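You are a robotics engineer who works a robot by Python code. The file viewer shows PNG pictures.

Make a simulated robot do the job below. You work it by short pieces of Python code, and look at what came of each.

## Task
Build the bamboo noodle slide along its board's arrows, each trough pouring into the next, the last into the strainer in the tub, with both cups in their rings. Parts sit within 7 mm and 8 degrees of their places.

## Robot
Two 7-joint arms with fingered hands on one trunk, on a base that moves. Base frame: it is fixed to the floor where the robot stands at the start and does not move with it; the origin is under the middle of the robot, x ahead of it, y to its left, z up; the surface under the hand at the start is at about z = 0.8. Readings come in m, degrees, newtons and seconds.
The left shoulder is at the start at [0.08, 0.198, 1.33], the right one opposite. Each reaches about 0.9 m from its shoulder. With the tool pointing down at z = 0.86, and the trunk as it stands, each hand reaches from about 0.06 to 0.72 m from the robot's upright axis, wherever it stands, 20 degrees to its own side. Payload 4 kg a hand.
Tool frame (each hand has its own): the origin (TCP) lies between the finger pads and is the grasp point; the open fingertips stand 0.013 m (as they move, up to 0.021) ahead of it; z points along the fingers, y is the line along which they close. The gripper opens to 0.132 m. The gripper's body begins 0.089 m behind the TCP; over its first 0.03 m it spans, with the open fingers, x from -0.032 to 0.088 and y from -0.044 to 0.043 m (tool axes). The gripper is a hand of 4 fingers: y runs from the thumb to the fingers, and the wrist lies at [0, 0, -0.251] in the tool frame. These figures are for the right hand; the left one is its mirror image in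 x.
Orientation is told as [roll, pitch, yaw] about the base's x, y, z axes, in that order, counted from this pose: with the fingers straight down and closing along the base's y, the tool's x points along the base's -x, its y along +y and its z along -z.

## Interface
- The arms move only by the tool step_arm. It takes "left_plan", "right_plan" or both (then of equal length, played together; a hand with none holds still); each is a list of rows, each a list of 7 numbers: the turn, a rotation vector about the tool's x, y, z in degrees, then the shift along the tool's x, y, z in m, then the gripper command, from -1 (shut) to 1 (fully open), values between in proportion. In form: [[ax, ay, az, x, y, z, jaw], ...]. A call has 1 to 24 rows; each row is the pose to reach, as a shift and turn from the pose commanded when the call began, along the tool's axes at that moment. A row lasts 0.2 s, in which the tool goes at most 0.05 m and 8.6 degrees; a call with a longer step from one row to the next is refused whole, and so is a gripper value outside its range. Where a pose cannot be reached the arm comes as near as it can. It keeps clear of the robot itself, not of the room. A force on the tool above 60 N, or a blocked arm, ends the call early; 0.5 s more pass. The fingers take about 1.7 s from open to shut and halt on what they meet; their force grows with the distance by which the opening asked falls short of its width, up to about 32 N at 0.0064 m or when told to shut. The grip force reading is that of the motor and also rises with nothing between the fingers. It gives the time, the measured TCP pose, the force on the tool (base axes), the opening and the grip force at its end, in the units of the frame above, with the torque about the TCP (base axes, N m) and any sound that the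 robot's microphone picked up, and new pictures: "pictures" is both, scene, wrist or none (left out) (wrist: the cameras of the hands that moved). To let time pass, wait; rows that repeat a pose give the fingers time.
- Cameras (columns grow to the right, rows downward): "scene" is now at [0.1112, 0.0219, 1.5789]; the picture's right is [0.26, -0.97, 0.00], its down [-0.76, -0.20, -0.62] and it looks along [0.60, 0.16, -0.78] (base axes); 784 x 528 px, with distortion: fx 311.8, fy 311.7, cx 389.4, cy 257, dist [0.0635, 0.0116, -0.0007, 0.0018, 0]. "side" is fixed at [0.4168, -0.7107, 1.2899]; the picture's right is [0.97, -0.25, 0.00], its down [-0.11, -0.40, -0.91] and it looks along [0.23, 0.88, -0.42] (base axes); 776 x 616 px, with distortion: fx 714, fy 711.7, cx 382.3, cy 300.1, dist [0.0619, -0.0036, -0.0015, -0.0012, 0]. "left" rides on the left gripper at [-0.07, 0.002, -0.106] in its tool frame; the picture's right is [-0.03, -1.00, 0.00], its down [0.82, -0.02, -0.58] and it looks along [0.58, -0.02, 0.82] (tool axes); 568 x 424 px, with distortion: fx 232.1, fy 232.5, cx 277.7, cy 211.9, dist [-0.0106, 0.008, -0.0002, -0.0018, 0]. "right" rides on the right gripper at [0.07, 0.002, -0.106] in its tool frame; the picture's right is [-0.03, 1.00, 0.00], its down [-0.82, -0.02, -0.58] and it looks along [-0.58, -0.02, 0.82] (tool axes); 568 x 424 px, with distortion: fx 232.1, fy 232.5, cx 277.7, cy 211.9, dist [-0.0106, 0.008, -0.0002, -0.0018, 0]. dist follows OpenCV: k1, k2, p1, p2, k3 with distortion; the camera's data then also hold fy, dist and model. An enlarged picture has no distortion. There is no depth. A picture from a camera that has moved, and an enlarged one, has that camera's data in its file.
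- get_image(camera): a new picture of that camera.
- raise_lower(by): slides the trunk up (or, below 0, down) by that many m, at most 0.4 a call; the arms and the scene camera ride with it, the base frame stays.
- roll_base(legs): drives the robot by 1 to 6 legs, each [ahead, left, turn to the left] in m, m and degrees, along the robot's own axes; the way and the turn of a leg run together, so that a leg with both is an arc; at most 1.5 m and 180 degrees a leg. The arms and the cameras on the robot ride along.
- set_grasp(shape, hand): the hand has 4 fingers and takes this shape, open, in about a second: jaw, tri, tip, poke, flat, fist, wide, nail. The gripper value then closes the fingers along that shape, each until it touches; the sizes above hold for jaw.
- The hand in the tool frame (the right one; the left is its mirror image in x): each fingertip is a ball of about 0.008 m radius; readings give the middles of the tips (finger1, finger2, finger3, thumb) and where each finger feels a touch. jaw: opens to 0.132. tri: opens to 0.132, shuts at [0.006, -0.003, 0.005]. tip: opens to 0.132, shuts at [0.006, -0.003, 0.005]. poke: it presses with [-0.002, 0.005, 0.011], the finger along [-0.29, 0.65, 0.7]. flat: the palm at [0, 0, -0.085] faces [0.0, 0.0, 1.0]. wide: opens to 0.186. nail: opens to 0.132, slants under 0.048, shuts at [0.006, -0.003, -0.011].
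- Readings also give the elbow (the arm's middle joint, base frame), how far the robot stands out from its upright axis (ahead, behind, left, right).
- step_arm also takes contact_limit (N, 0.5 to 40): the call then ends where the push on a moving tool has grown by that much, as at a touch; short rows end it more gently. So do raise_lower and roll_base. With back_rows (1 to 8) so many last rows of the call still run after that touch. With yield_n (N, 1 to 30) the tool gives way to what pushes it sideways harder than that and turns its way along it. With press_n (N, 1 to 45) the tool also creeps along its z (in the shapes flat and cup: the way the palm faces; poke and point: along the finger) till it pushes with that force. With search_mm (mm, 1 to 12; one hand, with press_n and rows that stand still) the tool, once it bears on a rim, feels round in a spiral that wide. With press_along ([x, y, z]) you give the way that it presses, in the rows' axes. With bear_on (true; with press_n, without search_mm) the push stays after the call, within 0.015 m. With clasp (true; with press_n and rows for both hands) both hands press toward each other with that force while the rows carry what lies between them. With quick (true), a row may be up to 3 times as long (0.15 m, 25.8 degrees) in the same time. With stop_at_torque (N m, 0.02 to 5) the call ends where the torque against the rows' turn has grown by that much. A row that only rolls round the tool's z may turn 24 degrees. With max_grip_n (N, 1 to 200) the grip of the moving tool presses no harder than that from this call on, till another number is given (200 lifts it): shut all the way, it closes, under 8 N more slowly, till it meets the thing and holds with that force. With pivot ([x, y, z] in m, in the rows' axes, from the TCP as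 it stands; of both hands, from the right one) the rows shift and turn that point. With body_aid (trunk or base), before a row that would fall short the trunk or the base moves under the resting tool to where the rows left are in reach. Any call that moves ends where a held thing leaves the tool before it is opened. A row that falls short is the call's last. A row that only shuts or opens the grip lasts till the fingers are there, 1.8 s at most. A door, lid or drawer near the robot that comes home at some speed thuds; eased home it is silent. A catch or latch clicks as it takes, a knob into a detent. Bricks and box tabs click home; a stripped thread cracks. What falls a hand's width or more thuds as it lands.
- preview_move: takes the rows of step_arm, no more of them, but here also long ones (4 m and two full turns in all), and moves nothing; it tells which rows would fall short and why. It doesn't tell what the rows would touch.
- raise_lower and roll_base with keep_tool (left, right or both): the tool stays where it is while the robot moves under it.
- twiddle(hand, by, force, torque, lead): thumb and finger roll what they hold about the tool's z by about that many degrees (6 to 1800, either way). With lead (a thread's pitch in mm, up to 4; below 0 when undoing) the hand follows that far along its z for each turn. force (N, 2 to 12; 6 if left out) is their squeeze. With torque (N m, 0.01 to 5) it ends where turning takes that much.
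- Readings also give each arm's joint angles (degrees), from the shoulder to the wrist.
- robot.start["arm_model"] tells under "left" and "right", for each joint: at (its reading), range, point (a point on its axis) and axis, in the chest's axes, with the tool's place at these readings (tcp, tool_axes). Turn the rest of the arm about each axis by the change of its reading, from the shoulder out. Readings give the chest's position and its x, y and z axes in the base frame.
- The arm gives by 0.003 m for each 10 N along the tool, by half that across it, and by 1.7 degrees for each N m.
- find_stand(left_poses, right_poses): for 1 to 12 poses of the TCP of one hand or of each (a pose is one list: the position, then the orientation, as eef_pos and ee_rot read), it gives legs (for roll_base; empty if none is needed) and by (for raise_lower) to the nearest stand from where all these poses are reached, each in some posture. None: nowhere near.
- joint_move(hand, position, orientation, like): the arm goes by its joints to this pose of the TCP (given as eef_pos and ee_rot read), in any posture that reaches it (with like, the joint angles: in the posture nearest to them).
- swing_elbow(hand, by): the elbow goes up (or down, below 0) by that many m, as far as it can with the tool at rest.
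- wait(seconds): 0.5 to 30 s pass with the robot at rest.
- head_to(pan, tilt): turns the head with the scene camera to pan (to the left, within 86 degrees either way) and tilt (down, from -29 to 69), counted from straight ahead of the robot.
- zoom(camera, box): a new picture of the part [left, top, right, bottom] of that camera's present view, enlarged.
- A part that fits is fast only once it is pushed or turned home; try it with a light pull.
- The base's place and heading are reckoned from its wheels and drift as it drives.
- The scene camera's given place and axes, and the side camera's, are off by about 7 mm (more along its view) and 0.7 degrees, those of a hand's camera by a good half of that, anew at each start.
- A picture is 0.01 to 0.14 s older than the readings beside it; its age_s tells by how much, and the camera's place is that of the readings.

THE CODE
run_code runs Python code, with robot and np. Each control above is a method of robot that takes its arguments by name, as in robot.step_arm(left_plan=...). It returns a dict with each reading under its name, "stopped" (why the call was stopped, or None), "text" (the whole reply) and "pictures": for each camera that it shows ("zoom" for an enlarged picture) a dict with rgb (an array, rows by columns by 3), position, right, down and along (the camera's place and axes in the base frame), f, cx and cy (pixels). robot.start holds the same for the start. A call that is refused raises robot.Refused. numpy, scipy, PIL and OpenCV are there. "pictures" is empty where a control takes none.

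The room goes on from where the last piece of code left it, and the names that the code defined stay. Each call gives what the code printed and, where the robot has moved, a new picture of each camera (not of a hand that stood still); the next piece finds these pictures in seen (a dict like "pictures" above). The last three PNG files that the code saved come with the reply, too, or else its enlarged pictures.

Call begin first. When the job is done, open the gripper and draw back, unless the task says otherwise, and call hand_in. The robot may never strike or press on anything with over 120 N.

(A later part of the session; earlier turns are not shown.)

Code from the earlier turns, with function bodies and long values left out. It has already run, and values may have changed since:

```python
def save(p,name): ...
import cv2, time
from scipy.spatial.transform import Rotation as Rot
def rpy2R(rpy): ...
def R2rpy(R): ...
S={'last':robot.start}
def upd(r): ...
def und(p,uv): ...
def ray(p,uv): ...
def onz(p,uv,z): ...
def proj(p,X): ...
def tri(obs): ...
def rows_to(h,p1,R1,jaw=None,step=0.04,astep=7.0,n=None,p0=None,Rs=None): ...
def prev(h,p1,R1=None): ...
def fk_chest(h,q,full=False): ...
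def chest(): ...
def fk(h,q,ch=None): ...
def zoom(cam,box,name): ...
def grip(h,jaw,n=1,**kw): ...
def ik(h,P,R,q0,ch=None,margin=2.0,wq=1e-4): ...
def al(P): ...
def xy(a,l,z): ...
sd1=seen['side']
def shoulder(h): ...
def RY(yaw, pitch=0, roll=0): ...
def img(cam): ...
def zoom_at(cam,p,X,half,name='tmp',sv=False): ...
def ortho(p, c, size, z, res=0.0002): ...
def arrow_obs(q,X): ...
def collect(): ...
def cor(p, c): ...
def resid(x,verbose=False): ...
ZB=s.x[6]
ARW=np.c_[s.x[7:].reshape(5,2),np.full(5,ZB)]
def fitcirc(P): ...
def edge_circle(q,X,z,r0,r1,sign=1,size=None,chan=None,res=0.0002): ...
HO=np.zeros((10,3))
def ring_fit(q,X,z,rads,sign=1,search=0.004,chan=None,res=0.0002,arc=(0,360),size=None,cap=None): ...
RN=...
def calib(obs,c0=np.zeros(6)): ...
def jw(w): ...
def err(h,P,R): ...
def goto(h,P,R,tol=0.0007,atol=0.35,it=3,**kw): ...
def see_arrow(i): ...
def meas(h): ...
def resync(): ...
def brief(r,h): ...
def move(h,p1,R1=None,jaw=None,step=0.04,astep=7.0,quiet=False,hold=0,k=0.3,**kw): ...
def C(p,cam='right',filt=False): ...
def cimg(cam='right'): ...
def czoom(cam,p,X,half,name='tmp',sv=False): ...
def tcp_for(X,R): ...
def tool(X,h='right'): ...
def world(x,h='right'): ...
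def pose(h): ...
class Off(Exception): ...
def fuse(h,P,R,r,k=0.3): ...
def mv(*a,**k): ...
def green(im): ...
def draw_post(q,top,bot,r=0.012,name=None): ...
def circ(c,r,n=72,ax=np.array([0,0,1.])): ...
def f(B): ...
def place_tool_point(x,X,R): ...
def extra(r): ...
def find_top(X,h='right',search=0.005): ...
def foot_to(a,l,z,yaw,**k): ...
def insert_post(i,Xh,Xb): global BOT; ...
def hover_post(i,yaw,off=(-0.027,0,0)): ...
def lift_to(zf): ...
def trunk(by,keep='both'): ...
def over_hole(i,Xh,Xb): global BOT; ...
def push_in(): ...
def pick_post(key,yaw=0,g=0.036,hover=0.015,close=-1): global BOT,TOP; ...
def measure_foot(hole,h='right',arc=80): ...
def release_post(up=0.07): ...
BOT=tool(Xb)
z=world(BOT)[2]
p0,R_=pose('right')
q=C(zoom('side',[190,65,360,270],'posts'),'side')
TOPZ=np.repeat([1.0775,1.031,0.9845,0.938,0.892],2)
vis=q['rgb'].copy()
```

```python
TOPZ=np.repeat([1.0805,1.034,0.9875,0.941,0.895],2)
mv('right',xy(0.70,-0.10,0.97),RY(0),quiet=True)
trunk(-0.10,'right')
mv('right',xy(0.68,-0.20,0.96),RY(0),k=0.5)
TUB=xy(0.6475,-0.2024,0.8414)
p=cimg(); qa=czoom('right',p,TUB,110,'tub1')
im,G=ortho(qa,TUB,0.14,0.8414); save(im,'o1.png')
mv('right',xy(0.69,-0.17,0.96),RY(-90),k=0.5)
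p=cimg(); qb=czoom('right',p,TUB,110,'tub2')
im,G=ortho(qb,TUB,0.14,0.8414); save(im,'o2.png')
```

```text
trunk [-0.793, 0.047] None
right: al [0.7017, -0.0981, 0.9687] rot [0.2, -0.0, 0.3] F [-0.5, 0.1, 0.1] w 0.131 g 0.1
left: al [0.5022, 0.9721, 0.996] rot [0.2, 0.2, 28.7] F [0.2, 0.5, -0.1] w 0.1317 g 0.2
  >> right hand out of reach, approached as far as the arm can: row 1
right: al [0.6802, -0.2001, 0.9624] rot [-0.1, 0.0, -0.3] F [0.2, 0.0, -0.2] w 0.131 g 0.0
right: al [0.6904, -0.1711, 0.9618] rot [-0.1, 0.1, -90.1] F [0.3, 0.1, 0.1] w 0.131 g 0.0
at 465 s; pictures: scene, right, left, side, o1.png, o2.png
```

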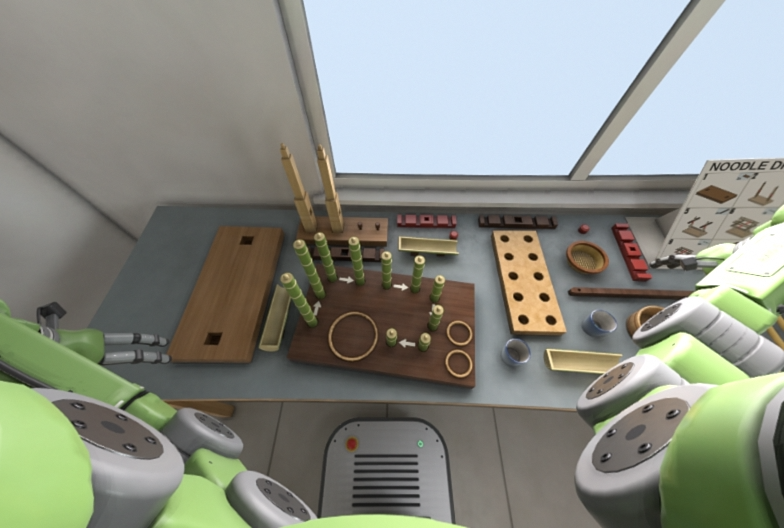

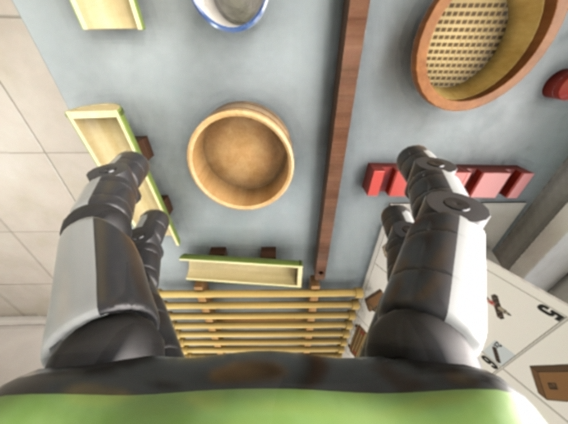

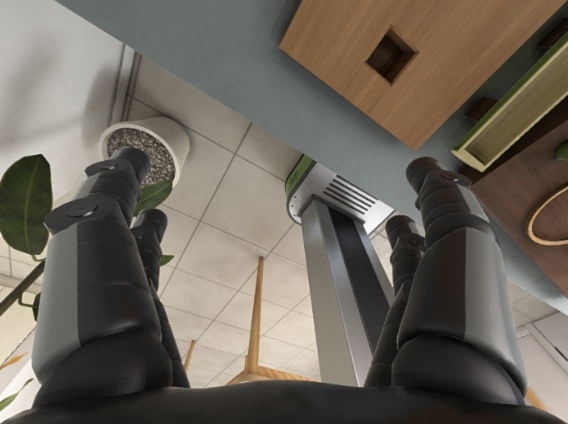

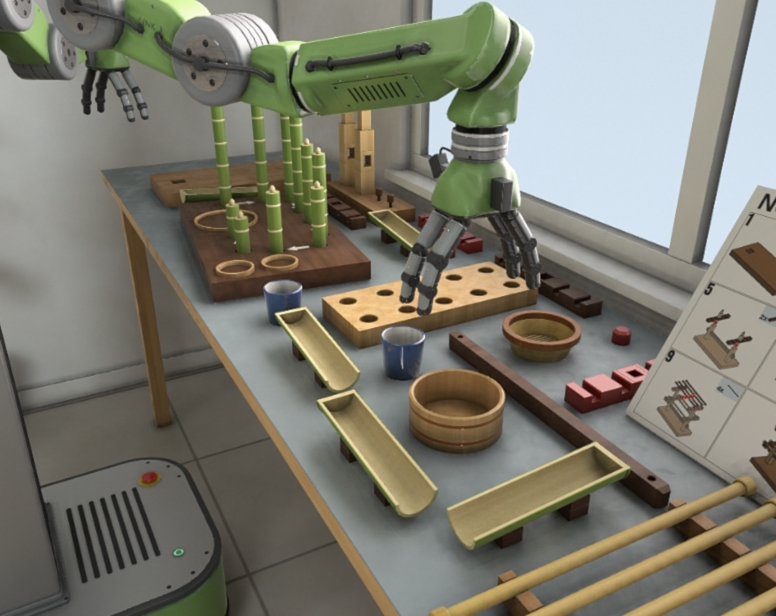

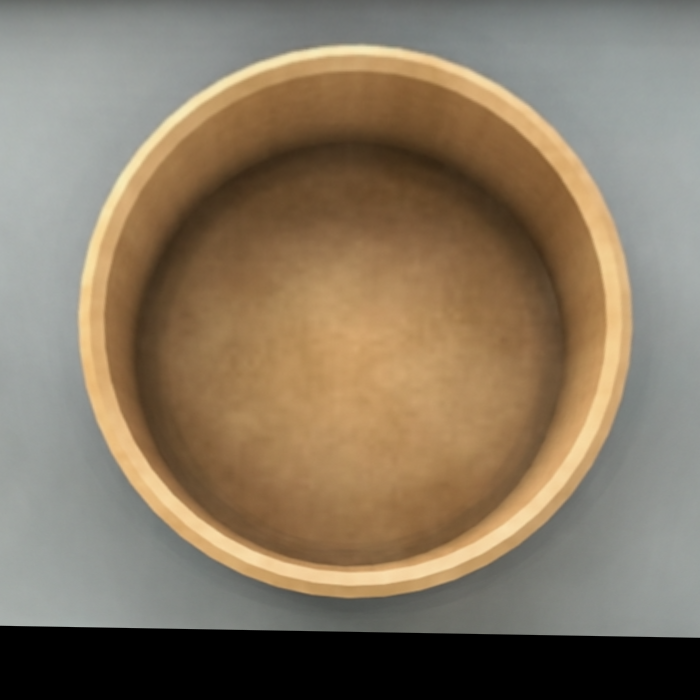

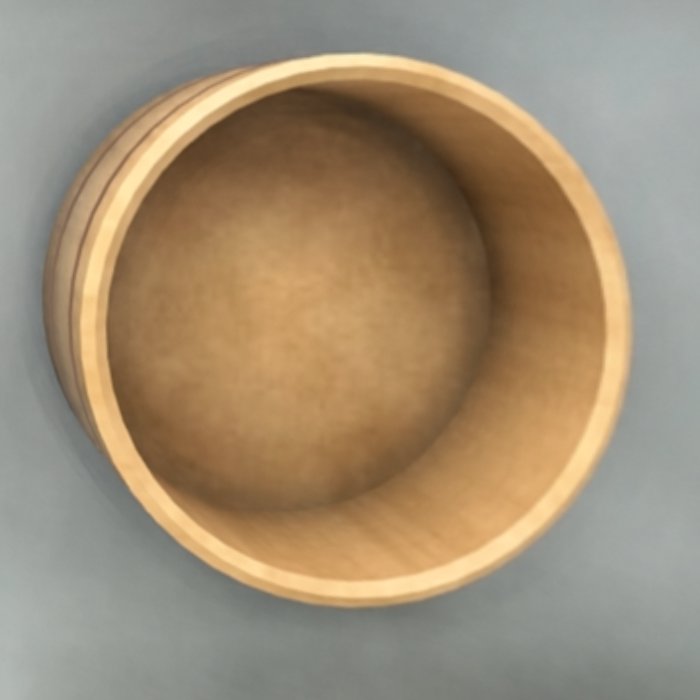

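```python
TUB=xy(0.6523,-0.2036,0.8414); R_=RY(0)
mv('right',TUB+[0,0,0.06],R_,k=0.5)
r=prev('right',TUB+[0,0,-0.010],R_); print(S['last']['trunk travel left (down, up)'])
```

```text
right: al [0.6509, -0.2054, 0.9021] rot [-0.3, -0.1, 0.3] F [-0.6, -0.1, -0.2] w 0.131 g 0.1
every row is in reach
right fingertips at the last pose, as now bent (base frame): [[0.647, 0.028, 0.827], [0.682, 0.037, 0.827], [0.717, -0.107, 0.827], [0.682, -0.116, 0.827]]
[-0.793, 0.047]
at 468 s; pictures: scene, right, side
```

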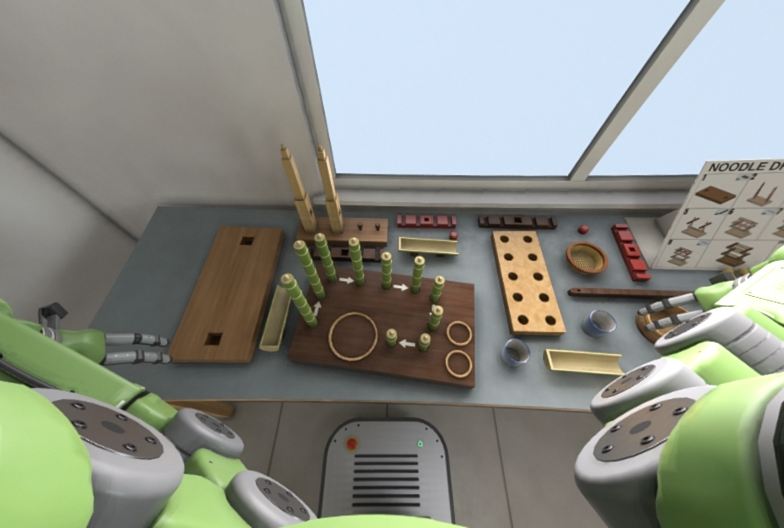

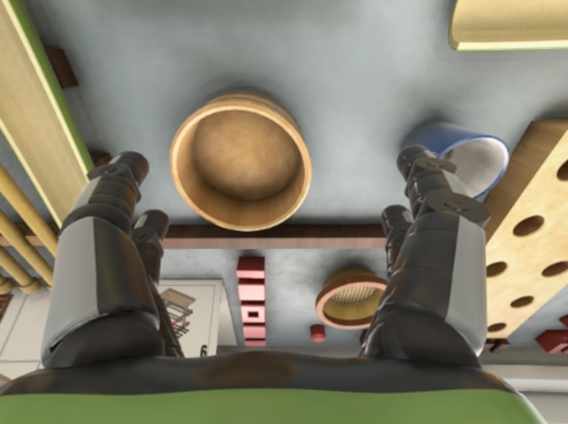

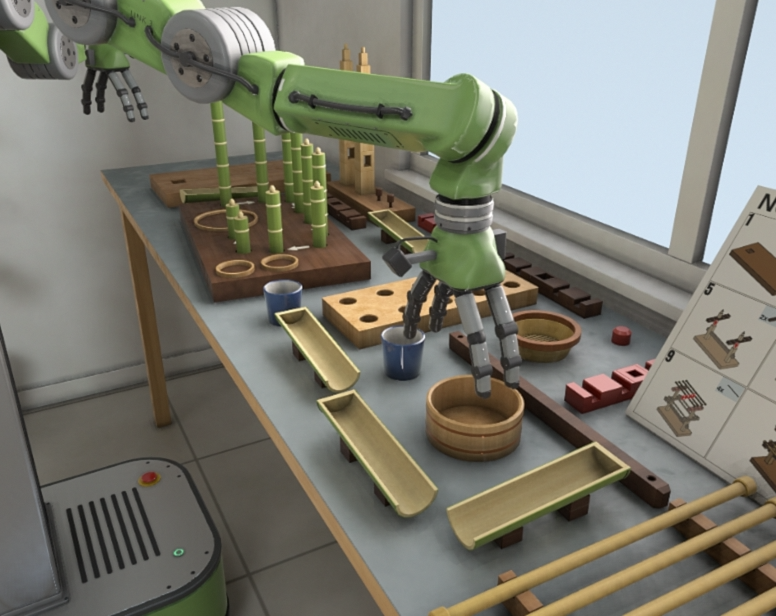

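```python
a=sd1['rgb']; b=img('side')['rgb']; save(np.hstack([np.clip(cv2.absdiff(a,b).astype(int)*3,0,255).astype(np.uint8),b]),'d.png')
r=upd(robot.wait(seconds=1.0)); print(r['text'][-900:])
p=cimg(); X=onz(p,(242,163),0.8414); print(al(X)); q=czoom('right',p,X,130,'tub1')
im,G=ortho(q,X,0.14,0.8414); save(im,'o1.png')
Xc,rr,sc,vis=ring_fit(q,X,0.8414,[0.050,0.0505],sign=1,search=0.008,res=0.0004); print(al(Xc),rr,sc); save(vis,'o2.png')
```

```text
0743, 0.0051], [-0.0179, -0.0744, 0.005]]
left_joint angles: [60.0, -33.3, 77.4, 70.9, 65.1, -154.0, 123.3]
left_elbow: [0.1735, 0.7817, 1.1504]
right_eef_pos: [0.6812, -0.0414, 0.9019]
right_ee_rot: [-0.2, 0.0, 14.1]
right_ft_force: [0.3, 0.3, 0.6]
right_mean force: [-0.08, -0.06, 0.12]
right_ft_torque: [0.0, 0.01, 0.0]
right_width: 0.131
right_grip_force: 0.0
right_shape: jaw
right_fingertips: [[0.0183, 0.0732, 0.0047], [-0.0177, 0.0734, 0.0051], [-0.0181, -0.0746, 0.0051], [0.0186, -0.0741, 0.0049]]
right_joint angles: [57.9, 39.8, 19.7, 28.2, 146.4, 105.8, -0.8]
right_elbow: [0.4586, 0.1672, 1.2033]
trunk travel left (down, up): [-0.793, 0.047]
robot x, y, heading: [0.1354, 0.5263, 14.4]
stands out: [0.443, 0.275, 0.579, 0.769]
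chest position: [0.1349, 0.5223, 1.3861]
chest axes: [[0.9672, 0.2541, -0.0014], [-0.2541, 0.9672, 0.001], [0.0016, -0.0006, 1.0]]
head pan, tilt: [0.0, 58.0]
[ 0.6558 -0.2297  0.8414]
[ 0.6553 -0.2419  0.8414] 0.043879965316735256 0.3479797615553685
at 470 s; pictures: scene, side, d.png, o1.png, o2.png
```

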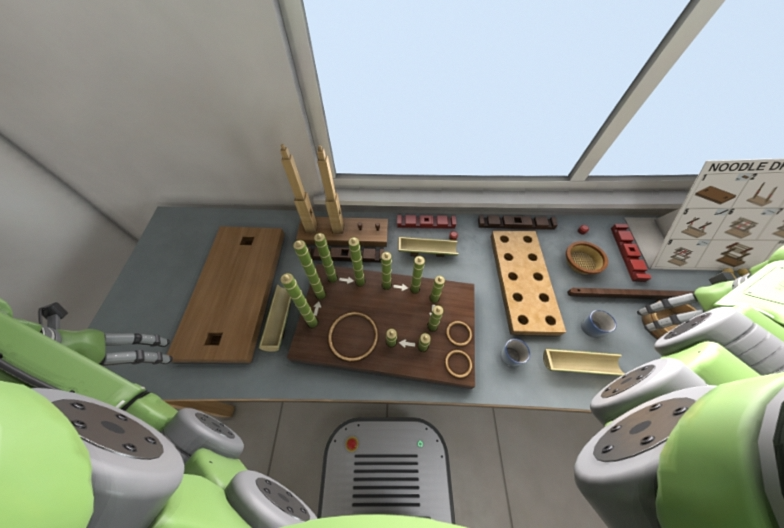

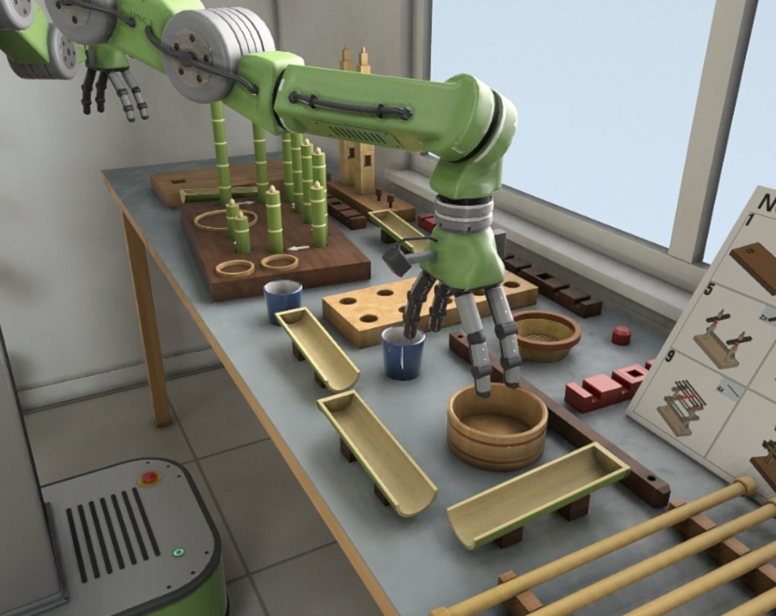

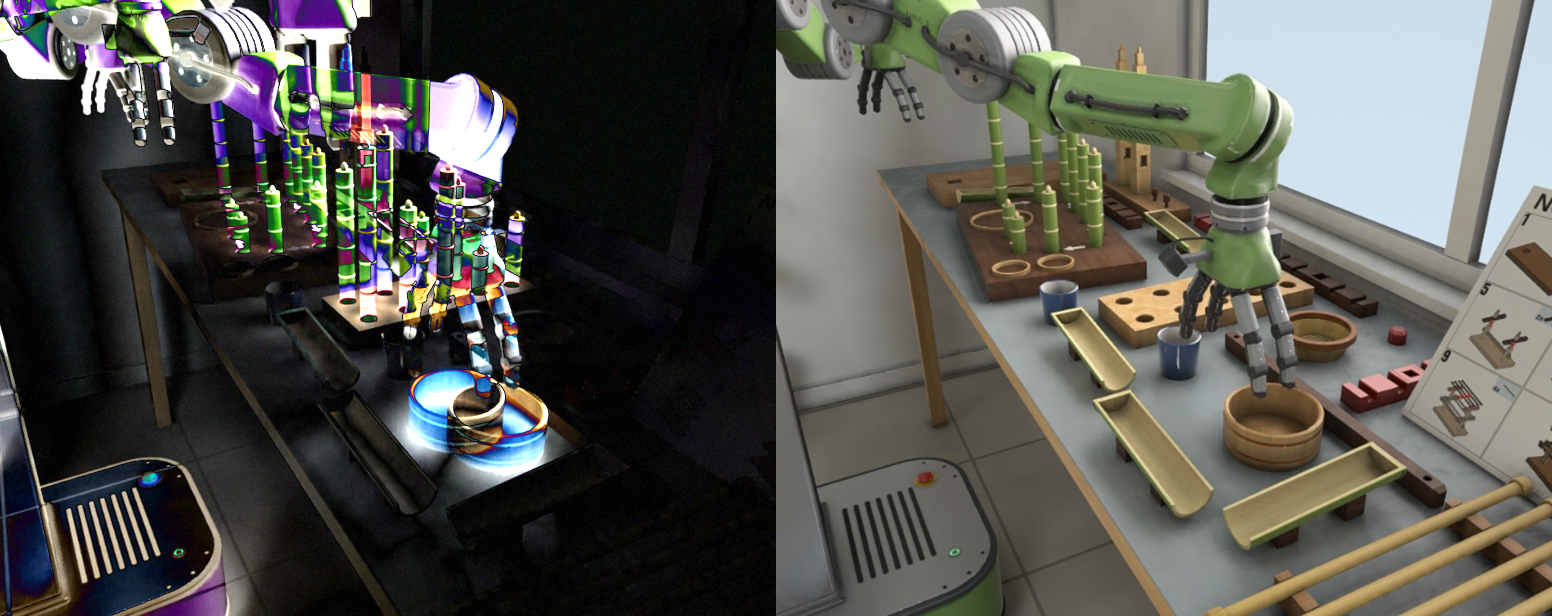

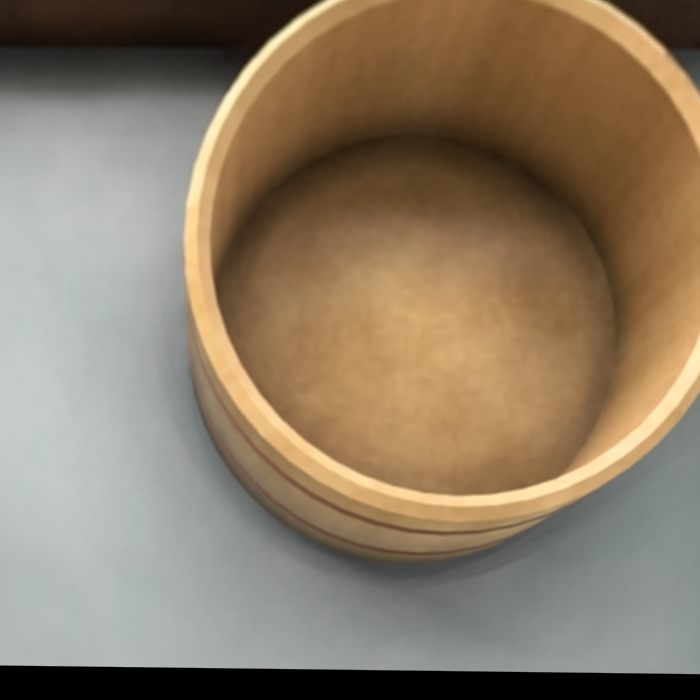

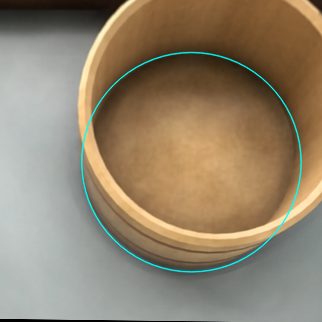

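```python
def warm(im): return (im[...,0]-im[...,2])/(im.mean(2)+20)
def find_round(X,z,rads,sign=-1,chan=warm,search=0.008,h='right',res=0.0004,arc=(0,360),name='o'):
    p=cimg(h); d=np.linalg.norm(p['position']-X); q=czoom(h,p,X,int(np.clip(232*(max(rads)+search+0.006)*1.45/d,48,283)),'round')
    Xc,rr,sc,vis=ring_fit(q,np.r_[X[:2],z],z,rads,sign=sign,search=search,res=res,chan=chan,arc=arc); print('round',al(Xc),round(rr,4),round(sc,2)); save(vis,name+'.png'); return Xc,rr
X=xy(0.677,-0.252,0.8414)
X,_=find_round(X,0.8414,[0.055])
r=upd(robot.wait(seconds=2.0)); extra(r)
X,_=find_round(X,0.8414,[0.055]); TUB=X
R_=RY(0); prev('right',TUB+[0,0,-0.010],R_)
```

```text
round [ 0.6761 -0.2523  0.8414] 0.0556 0.61
round [ 0.6766 -0.2532  0.8414] 0.055 0.55
right hand would fall short: row 1, 2 (row 1: the arm is stretched; short by 0.012 m and 0.0 degrees; the last pose is in reach with the trunk moved by -0.15 m; with body_aid the robot looks for a place from which the rows are in reach)
right fingertips at the last pose, as now bent (base frame): [[0.682, -0.014, 0.827], [0.717, -0.006, 0.827], [0.753, -0.149, 0.827], [0.717, -0.158, 0.827]]
at 472 s; pictures: scene, side, o.png
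```

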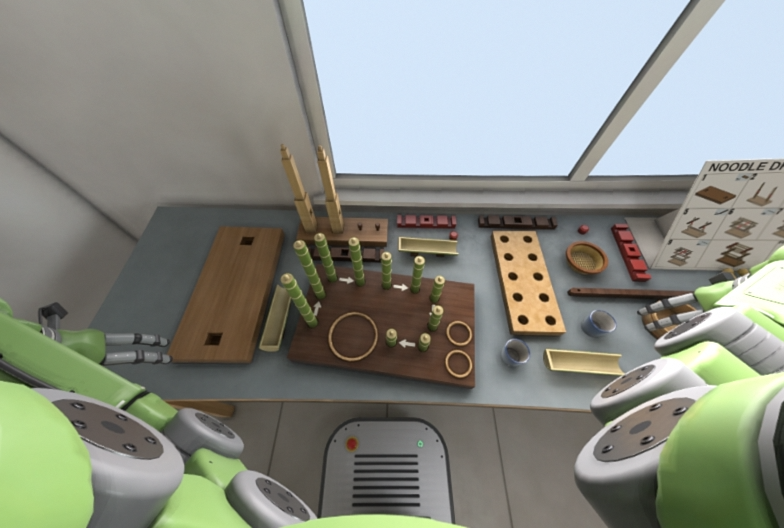

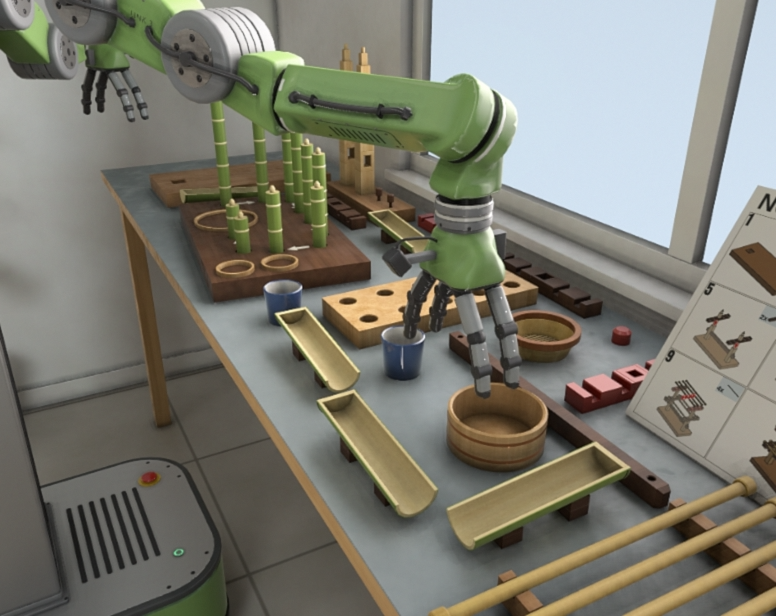

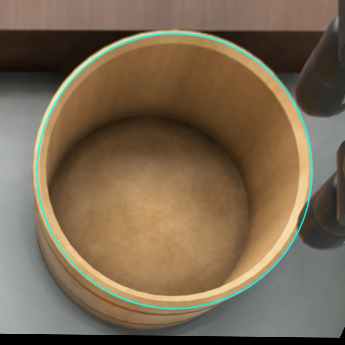

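```python
mv('right',xy(0.66,-0.05,0.97),RY(0),quiet=True)
mv('right',xy(0.66,0.15,1.0),RY(0),quiet=True)
def drive(legs,**kw):
    r=upd(robot.roll_base(legs=legs,**kw)); resync(); print('base',r['robot x, y, heading'],r.get('stopped')); extra(r); print('shoulders',al(shoulder('right')),al(shoulder('left'))); return r
drive([[0,-0.13,0]])
def arrow_pos(i,h='right',p=None):
    p=p or cimg(h); q=czoom(h,p,ARW[i],60); im,G=ortho(q,ARW[i],0.075,ZB); m=((im.min(2)>150)&(im.max(2).astype(int)-im.min(2)<40)).astype(np.uint8)
    n,lab,st,cen=cv2.connectedComponentsWithStats(m)
    if n<2: return None,0
    k=1+np.argmax(st[1:,4]); return G[lab==k].mean(0),st[k,4]*0.04
def survey(ids,h='right'):
    p=cimg(h); out=[]
    for i in ids:
        u,v=proj(p,ARW[i])[0]
        if not(15<u<553 and 15<v<340): continue
        X,ar=arrow_pos(i,h,p); ok=X is not None and 365<ar<425
        print(' arrow',i,round(ar),None if X is None else ((al(X)-al(ARW[i]))*1000).round(1),ok)
        if ok: out.append((i,X))
    return out
mv('right',xy(0.66,0.28,1.05),RY(0),quiet=True)
mv('right',xy(0.66,0.42,1.05),RY(0),k=0.5)
OB=survey(range(5))
mv('right',xy(0.68,0.44,1.06),RY(60),k=0.5)
OB+=survey(range(5))
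```

```text
base [0.1659, 0.3984, 14.9] None
shoulders [0.3391 0.1447 1.4013] [0.3338 0.5396 1.4025]
right: al [0.6593, 0.4239, 1.0503] rot [-0.2, 0.0, 0.1] F [0.7, 0.1, 0.7] w 0.131 g 0.1
 arrow 0 368 [-1.5 -3.5  0. ] True
 arrow 1 398 [-1.9 -3.9  0. ] True
 arrow 2 391 [-2.2 -3.4  0. ] True
 arrow 3 384 [-1.9 -2.8  0. ] True
 arrow 4 375 [-1.7 -3.1  0. ] True
right: al [0.6817, 0.4414, 1.0606] rot [-0.2, 0.0, 60.1] F [-1.0, 0.0, -1.0] w 0.131 g 0.3
 arrow 0 373 [-1.6 -3.   0. ] True
 arrow 1 285 [-2.2  0.7  0. ] False
 arrow 2 385 [-1.1 -2.2  0. ] True
 arrow 3 385 [-0.8 -2.   0. ] True
 arrow 4 385 [-1.1 -2.5  0. ] True
at 483 s; pictures: scene, right, left, side, 639_zoom.png, 640_zoom.png, 641_zoom.png
```

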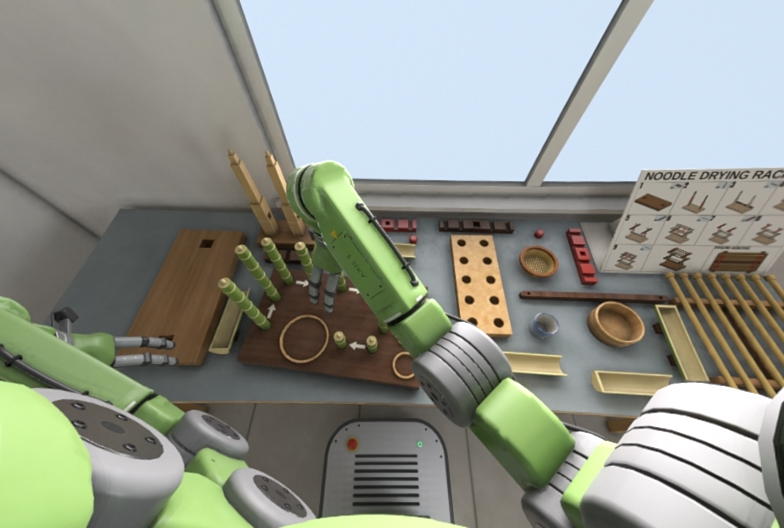

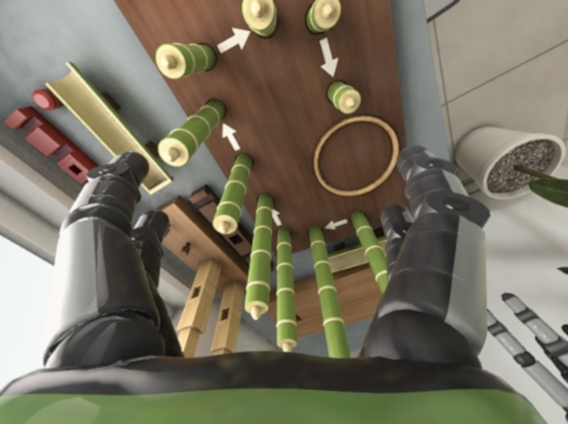

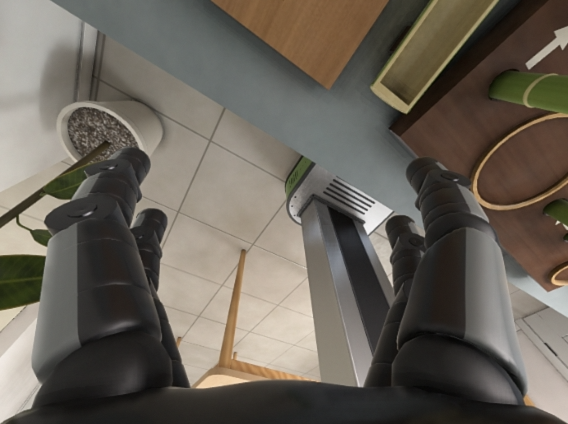

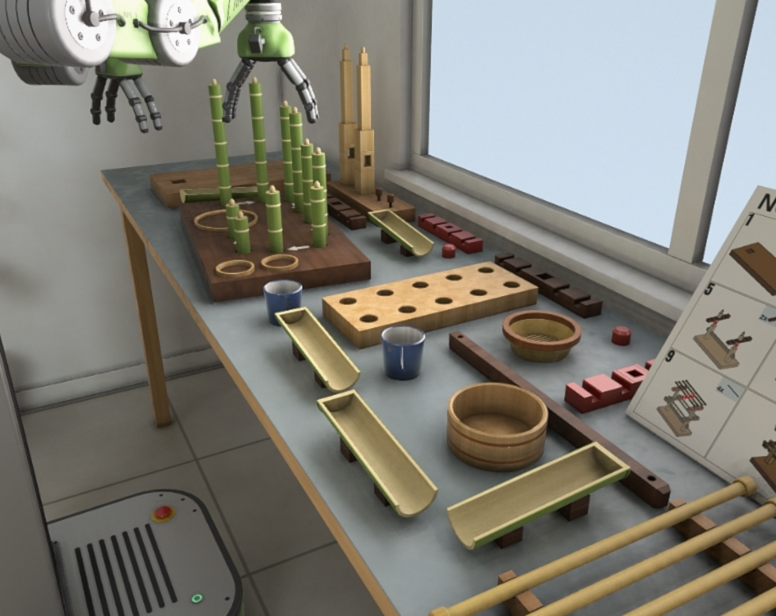

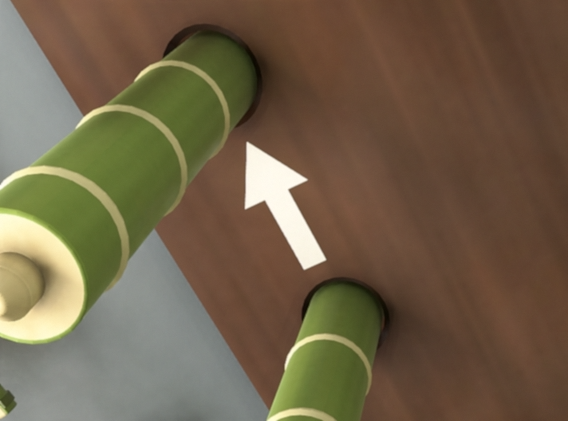

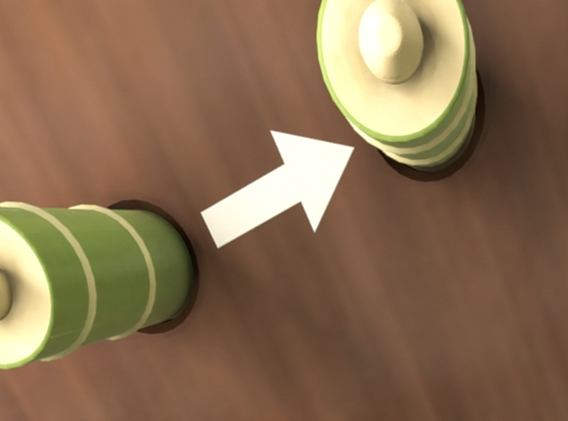

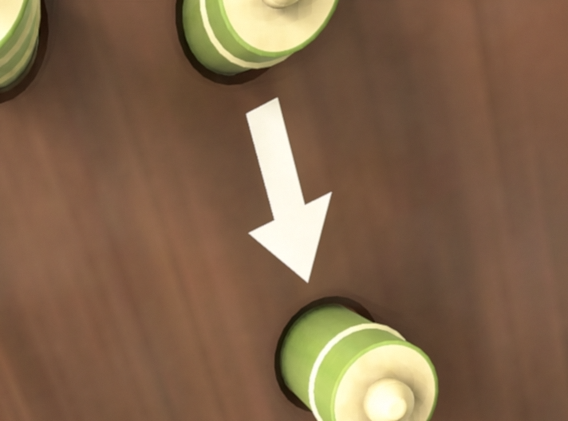

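```python
SIDE_T=[np.eye(3),np.zeros(3)]
def remap(OB):
    global HO,RN,ARW
    A=np.array([ARW[i,:2] for i,_ in OB]); B=np.array([X[:2] for _,X in OB]); a=A-A.mean(0); b=B-B.mean(0)
    th=np.arctan2((a[:,0]*b[:,1]-a[:,1]*b[:,0]).sum(),(a*b).sum()); Rm=Rot.from_euler('z',th).as_matrix(); t=np.r_[B.mean(0),0]-Rm@np.r_[A.mean(0),0]
    print('remap deg',np.degrees(th).round(2),'shift',(B.mean(0)-A.mean(0)).round(4))
    HO=HO@Rm.T+t; RN=RN@Rm.T+t; ARW=ARW@Rm.T+t; SIDE_T[1]=Rm@SIDE_T[1]+t; SIDE_T[0]=Rm@SIDE_T[0]
_C0=C
def C(p,cam='right',filt=False):
    q=_C0(p,cam,filt)
    if cam=='side':
        q['position']=SIDE_T[0]@q['position']+SIDE_T[1]
        for k in('right','down','along'): q[k]=SIDE_T[0]@q[k]
    return q
remap(OB); print(al(RN))
mv('right',xy(0.67,0.20,1.04),RY(0),quiet=True)
mv('right',xy(0.675,-0.10,0.97),RY(0),quiet=True)
mv('right',xy(0.675,-0.255,0.93),RY(0),k=0.5)
X,_=find_round(xy(0.675,-0.255,0.8414),0.8414,[0.055]); TUB=X
R_=RY(0); prev('right',TUB+[0,0,-0.010],R_)
```

```text
remap deg 0.01 shift [-0.0008 -0.0032]
[[0.611  0.5599 0.8353]
 [0.6229 0.291  0.8353]
 [0.5487 0.3004 0.8353]]
right: al [0.6718, -0.2535, 0.9279] rot [0.2, 0.0, 0.1] F [-0.3, 0.1, -0.3] w 0.131 g 0.0
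round [ 0.676  -0.2534  0.8414] 0.0558 0.74
every row is in reach
right fingertips at the last pose, as now bent (base frame): [[0.682, -0.015, 0.827], [0.717, -0.007, 0.827], [0.752, -0.15, 0.827], [0.716, -0.159, 0.827]]
at 490 s; pictures: scene, right, side, o.png
```

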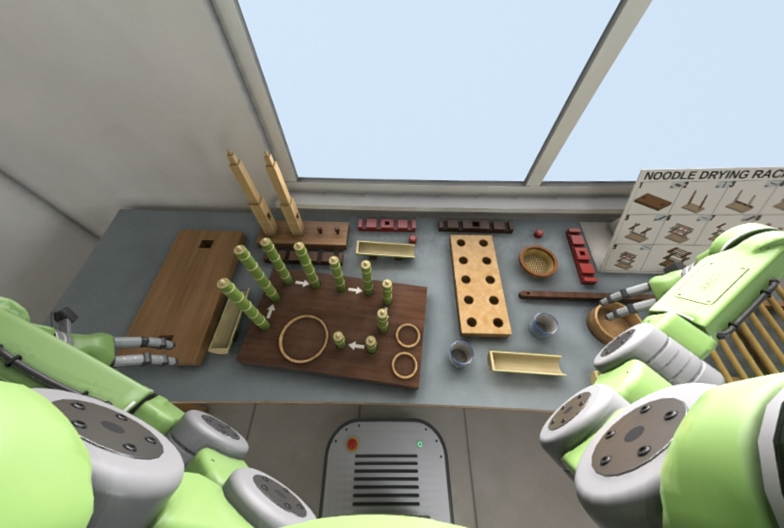

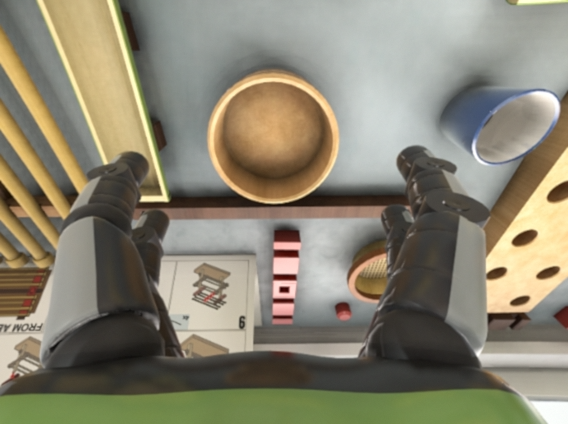

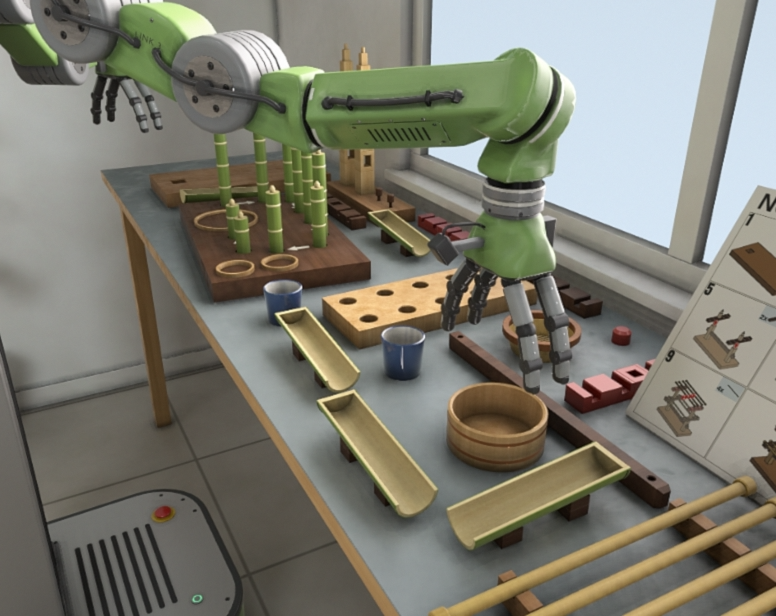

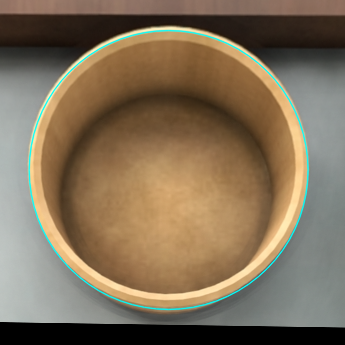

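```python
TUB=TUB+xy(0.001,0,0); R_=RY(0)
mv('right',TUB+[0,0,0.035],R_,step=0.02,k=0.4)
X,_=find_round(TUB,0.8414,[0.055]); assert np.linalg.norm(X-TUB)<0.004
mv('right',TUB+[0,0,-0.011],R_,step=0.005,contact_limit=5)
r=grip('right',-1,max_grip_n=15); print(r.get('right_touch'))
p0,R_=pose('right'); print('tub in tool',tool(TUB))
r=mv('right',p0+[0,0,0.03],R_,step=0.008,hold=3); print(r.get('right_touch'))
zoom('side',[400,290,620,465],'a')
```

```text
right: al [0.6753, -0.2533, 0.8749] rot [0.2, 0.0, 0.0] F [0.7, 0.6, -0.3] w 0.131 g 0.2
round [ 0.6729 -0.2528  0.8414] 0.0548 0.46
Traceback (most recent call last):
  File "code68", line 4, in <module>
    X,_=find_round(TUB,0.8414,[0.055]); assert np.linalg.norm(X-TUB)<0.004
                                               ^^^^^^^^^^^^^^^^^^^^^^^^^^^
AssertionError
at 491 s; pictures: scene, right, side, o.png
```

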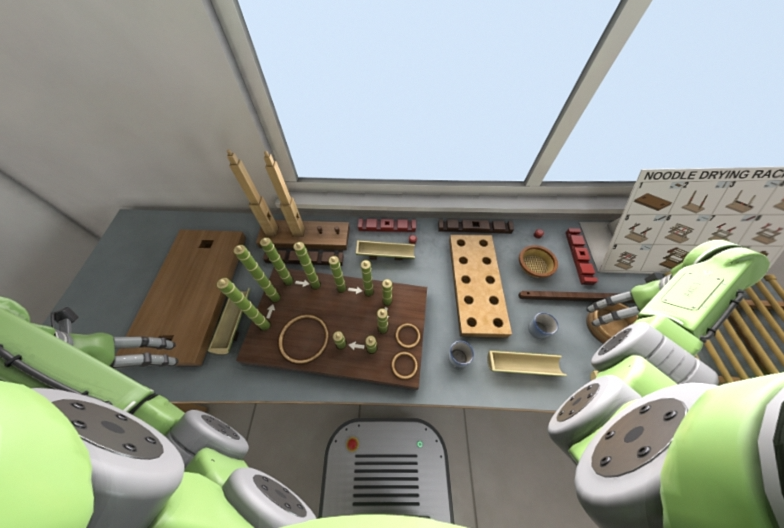

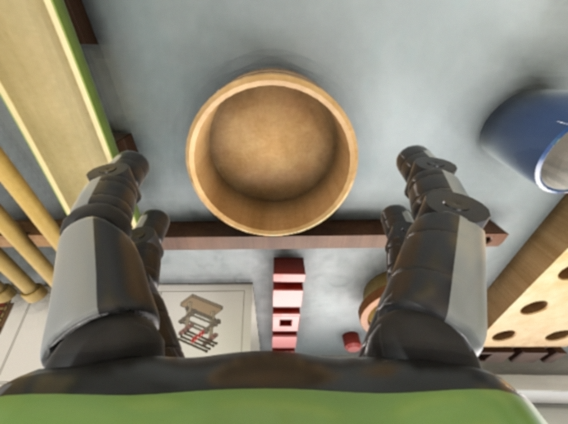

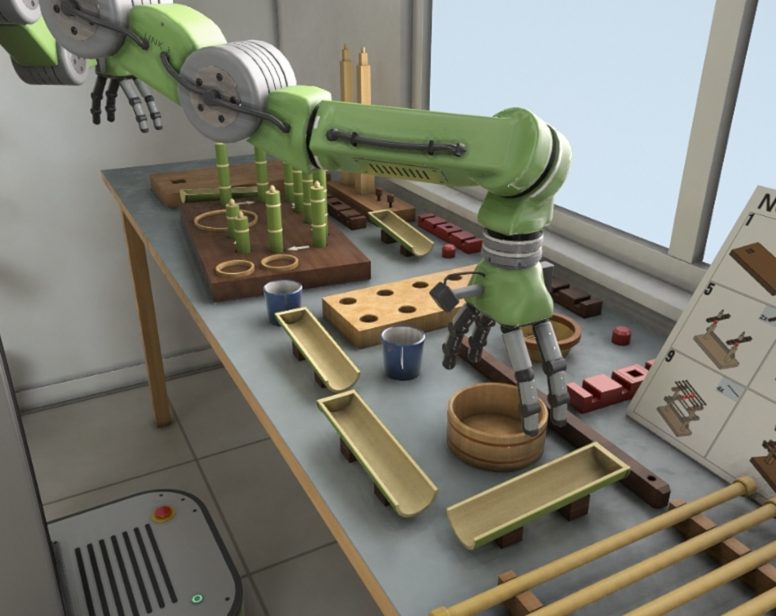

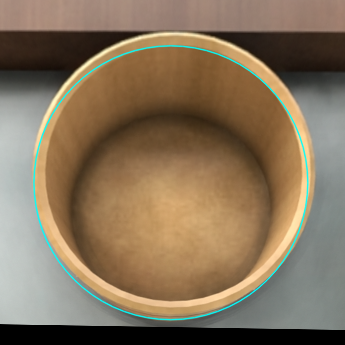

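```python
TUB=xy(0.6765,-0.254,0.843); R_=RY(0)
mv('right',TUB+[0,0,-0.011],R_,step=0.005,contact_limit=5)
r=grip('right',-1,max_grip_n=15); print(r.get('right_touch'))
p0,R_=pose('right'); print('tub in tool',tool(TUB))
r=mv('right',p0+[0,0,0.04],R_,step=0.008,hold=3); print(r.get('right_touch'))
zoom('side',[400,290,620,465],'a')
```

```text
right: al [0.6766, -0.2539, 0.8318] rot [0.2, 0.0, 0.1] F [0.2, 0.2, 0.4] w 0.131 g 0.0
right: al [0.6765, -0.254, 0.8318] rot [0.1, -0.1, 0.1] F [-0.7, -0.7, 0.2] w 0.0994 g 14.5 Fm [-0.11, 0.0, -0.17]
  tips [[0.0187, 0.057, 0.0045], [-0.017, 0.055, 0.0048], [-0.0174, -0.0563, 0.0049], [0.019, -0.0572, 0.0054]]
[[0.0177, 0.0527, 0.0047], [-0.0154, 0.0511, 0.0051], [-0.016, -0.0518, 0.0044], [0.0174, -0.0527, 0.0045]]
tub in tool [ 0.     -0.     -0.0111]
right: al [0.676, -0.2543, 0.8735] rot [0.1, -0.1, 0.1] F [-1.4, -0.3, 0.5] w 0.0976 g 14.8 Fm [0.4, -0.21, -0.18]
[[0.0179, 0.053, 0.0059], [-0.0164, 0.0508, 0.0049], [-0.0158, -0.0513, 0.0053], [0.0175, -0.0538, 0.0041]]
at 497 s; pictures: scene, right, side, a.png
```

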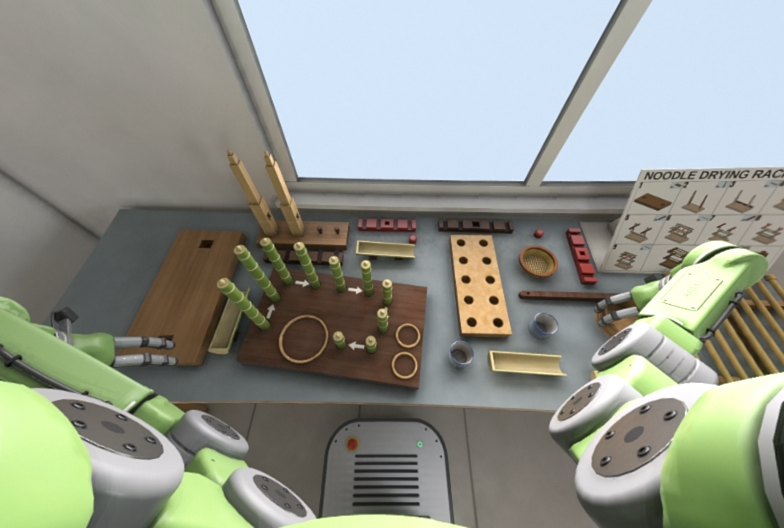

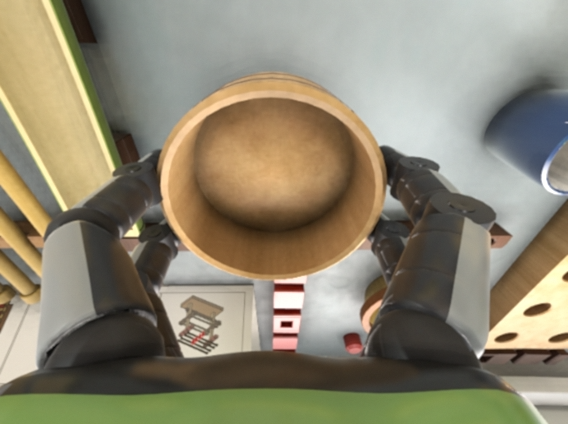

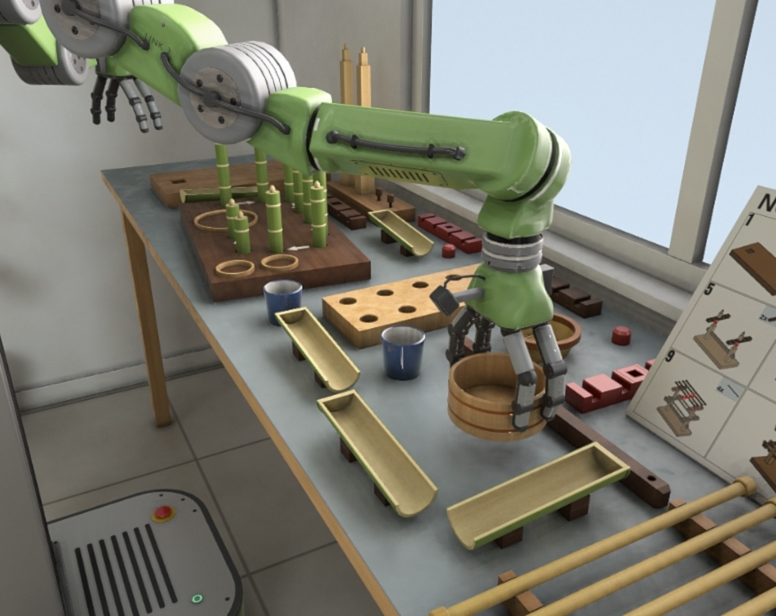

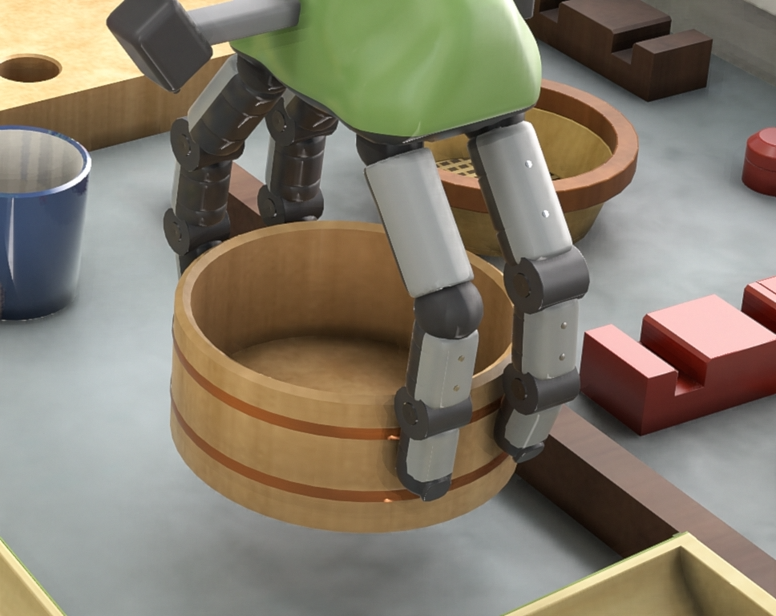

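```python
R_=RY(0); mv('right',xy(0.676,-0.254,0.93),R_,step=0.02,quiet=True)
mv('right',xy(0.66,-0.15,0.96),R_,step=0.025,quiet=True)
trunk(S['last']['trunk travel left (down, up)'][1],'right')
X=world([0.002,0,-0.012]); p=cimg(); q=czoom('right',p,X,150,'t'); im,G=ortho(q,X,0.14,X[2]); save(im,'o1.png'); print(tool(X))
```

```text
trunk [-0.84, 0.0] None
right: al [0.6607, -0.1493, 0.9604] rot [-0.1, 0.1, 0.1] F [0.6, 0.7, -1.7] w 0.0977 g 14.9
left: al [0.5021, 0.8414, 1.0194] rot [0.1, 0.1, 28.8] F [-0.2, -0.2, -0.3] w 0.1317 g 0.1
[ 0.002  0.    -0.012]
at 501 s; pictures: scene, right, left, side, o1.png
```

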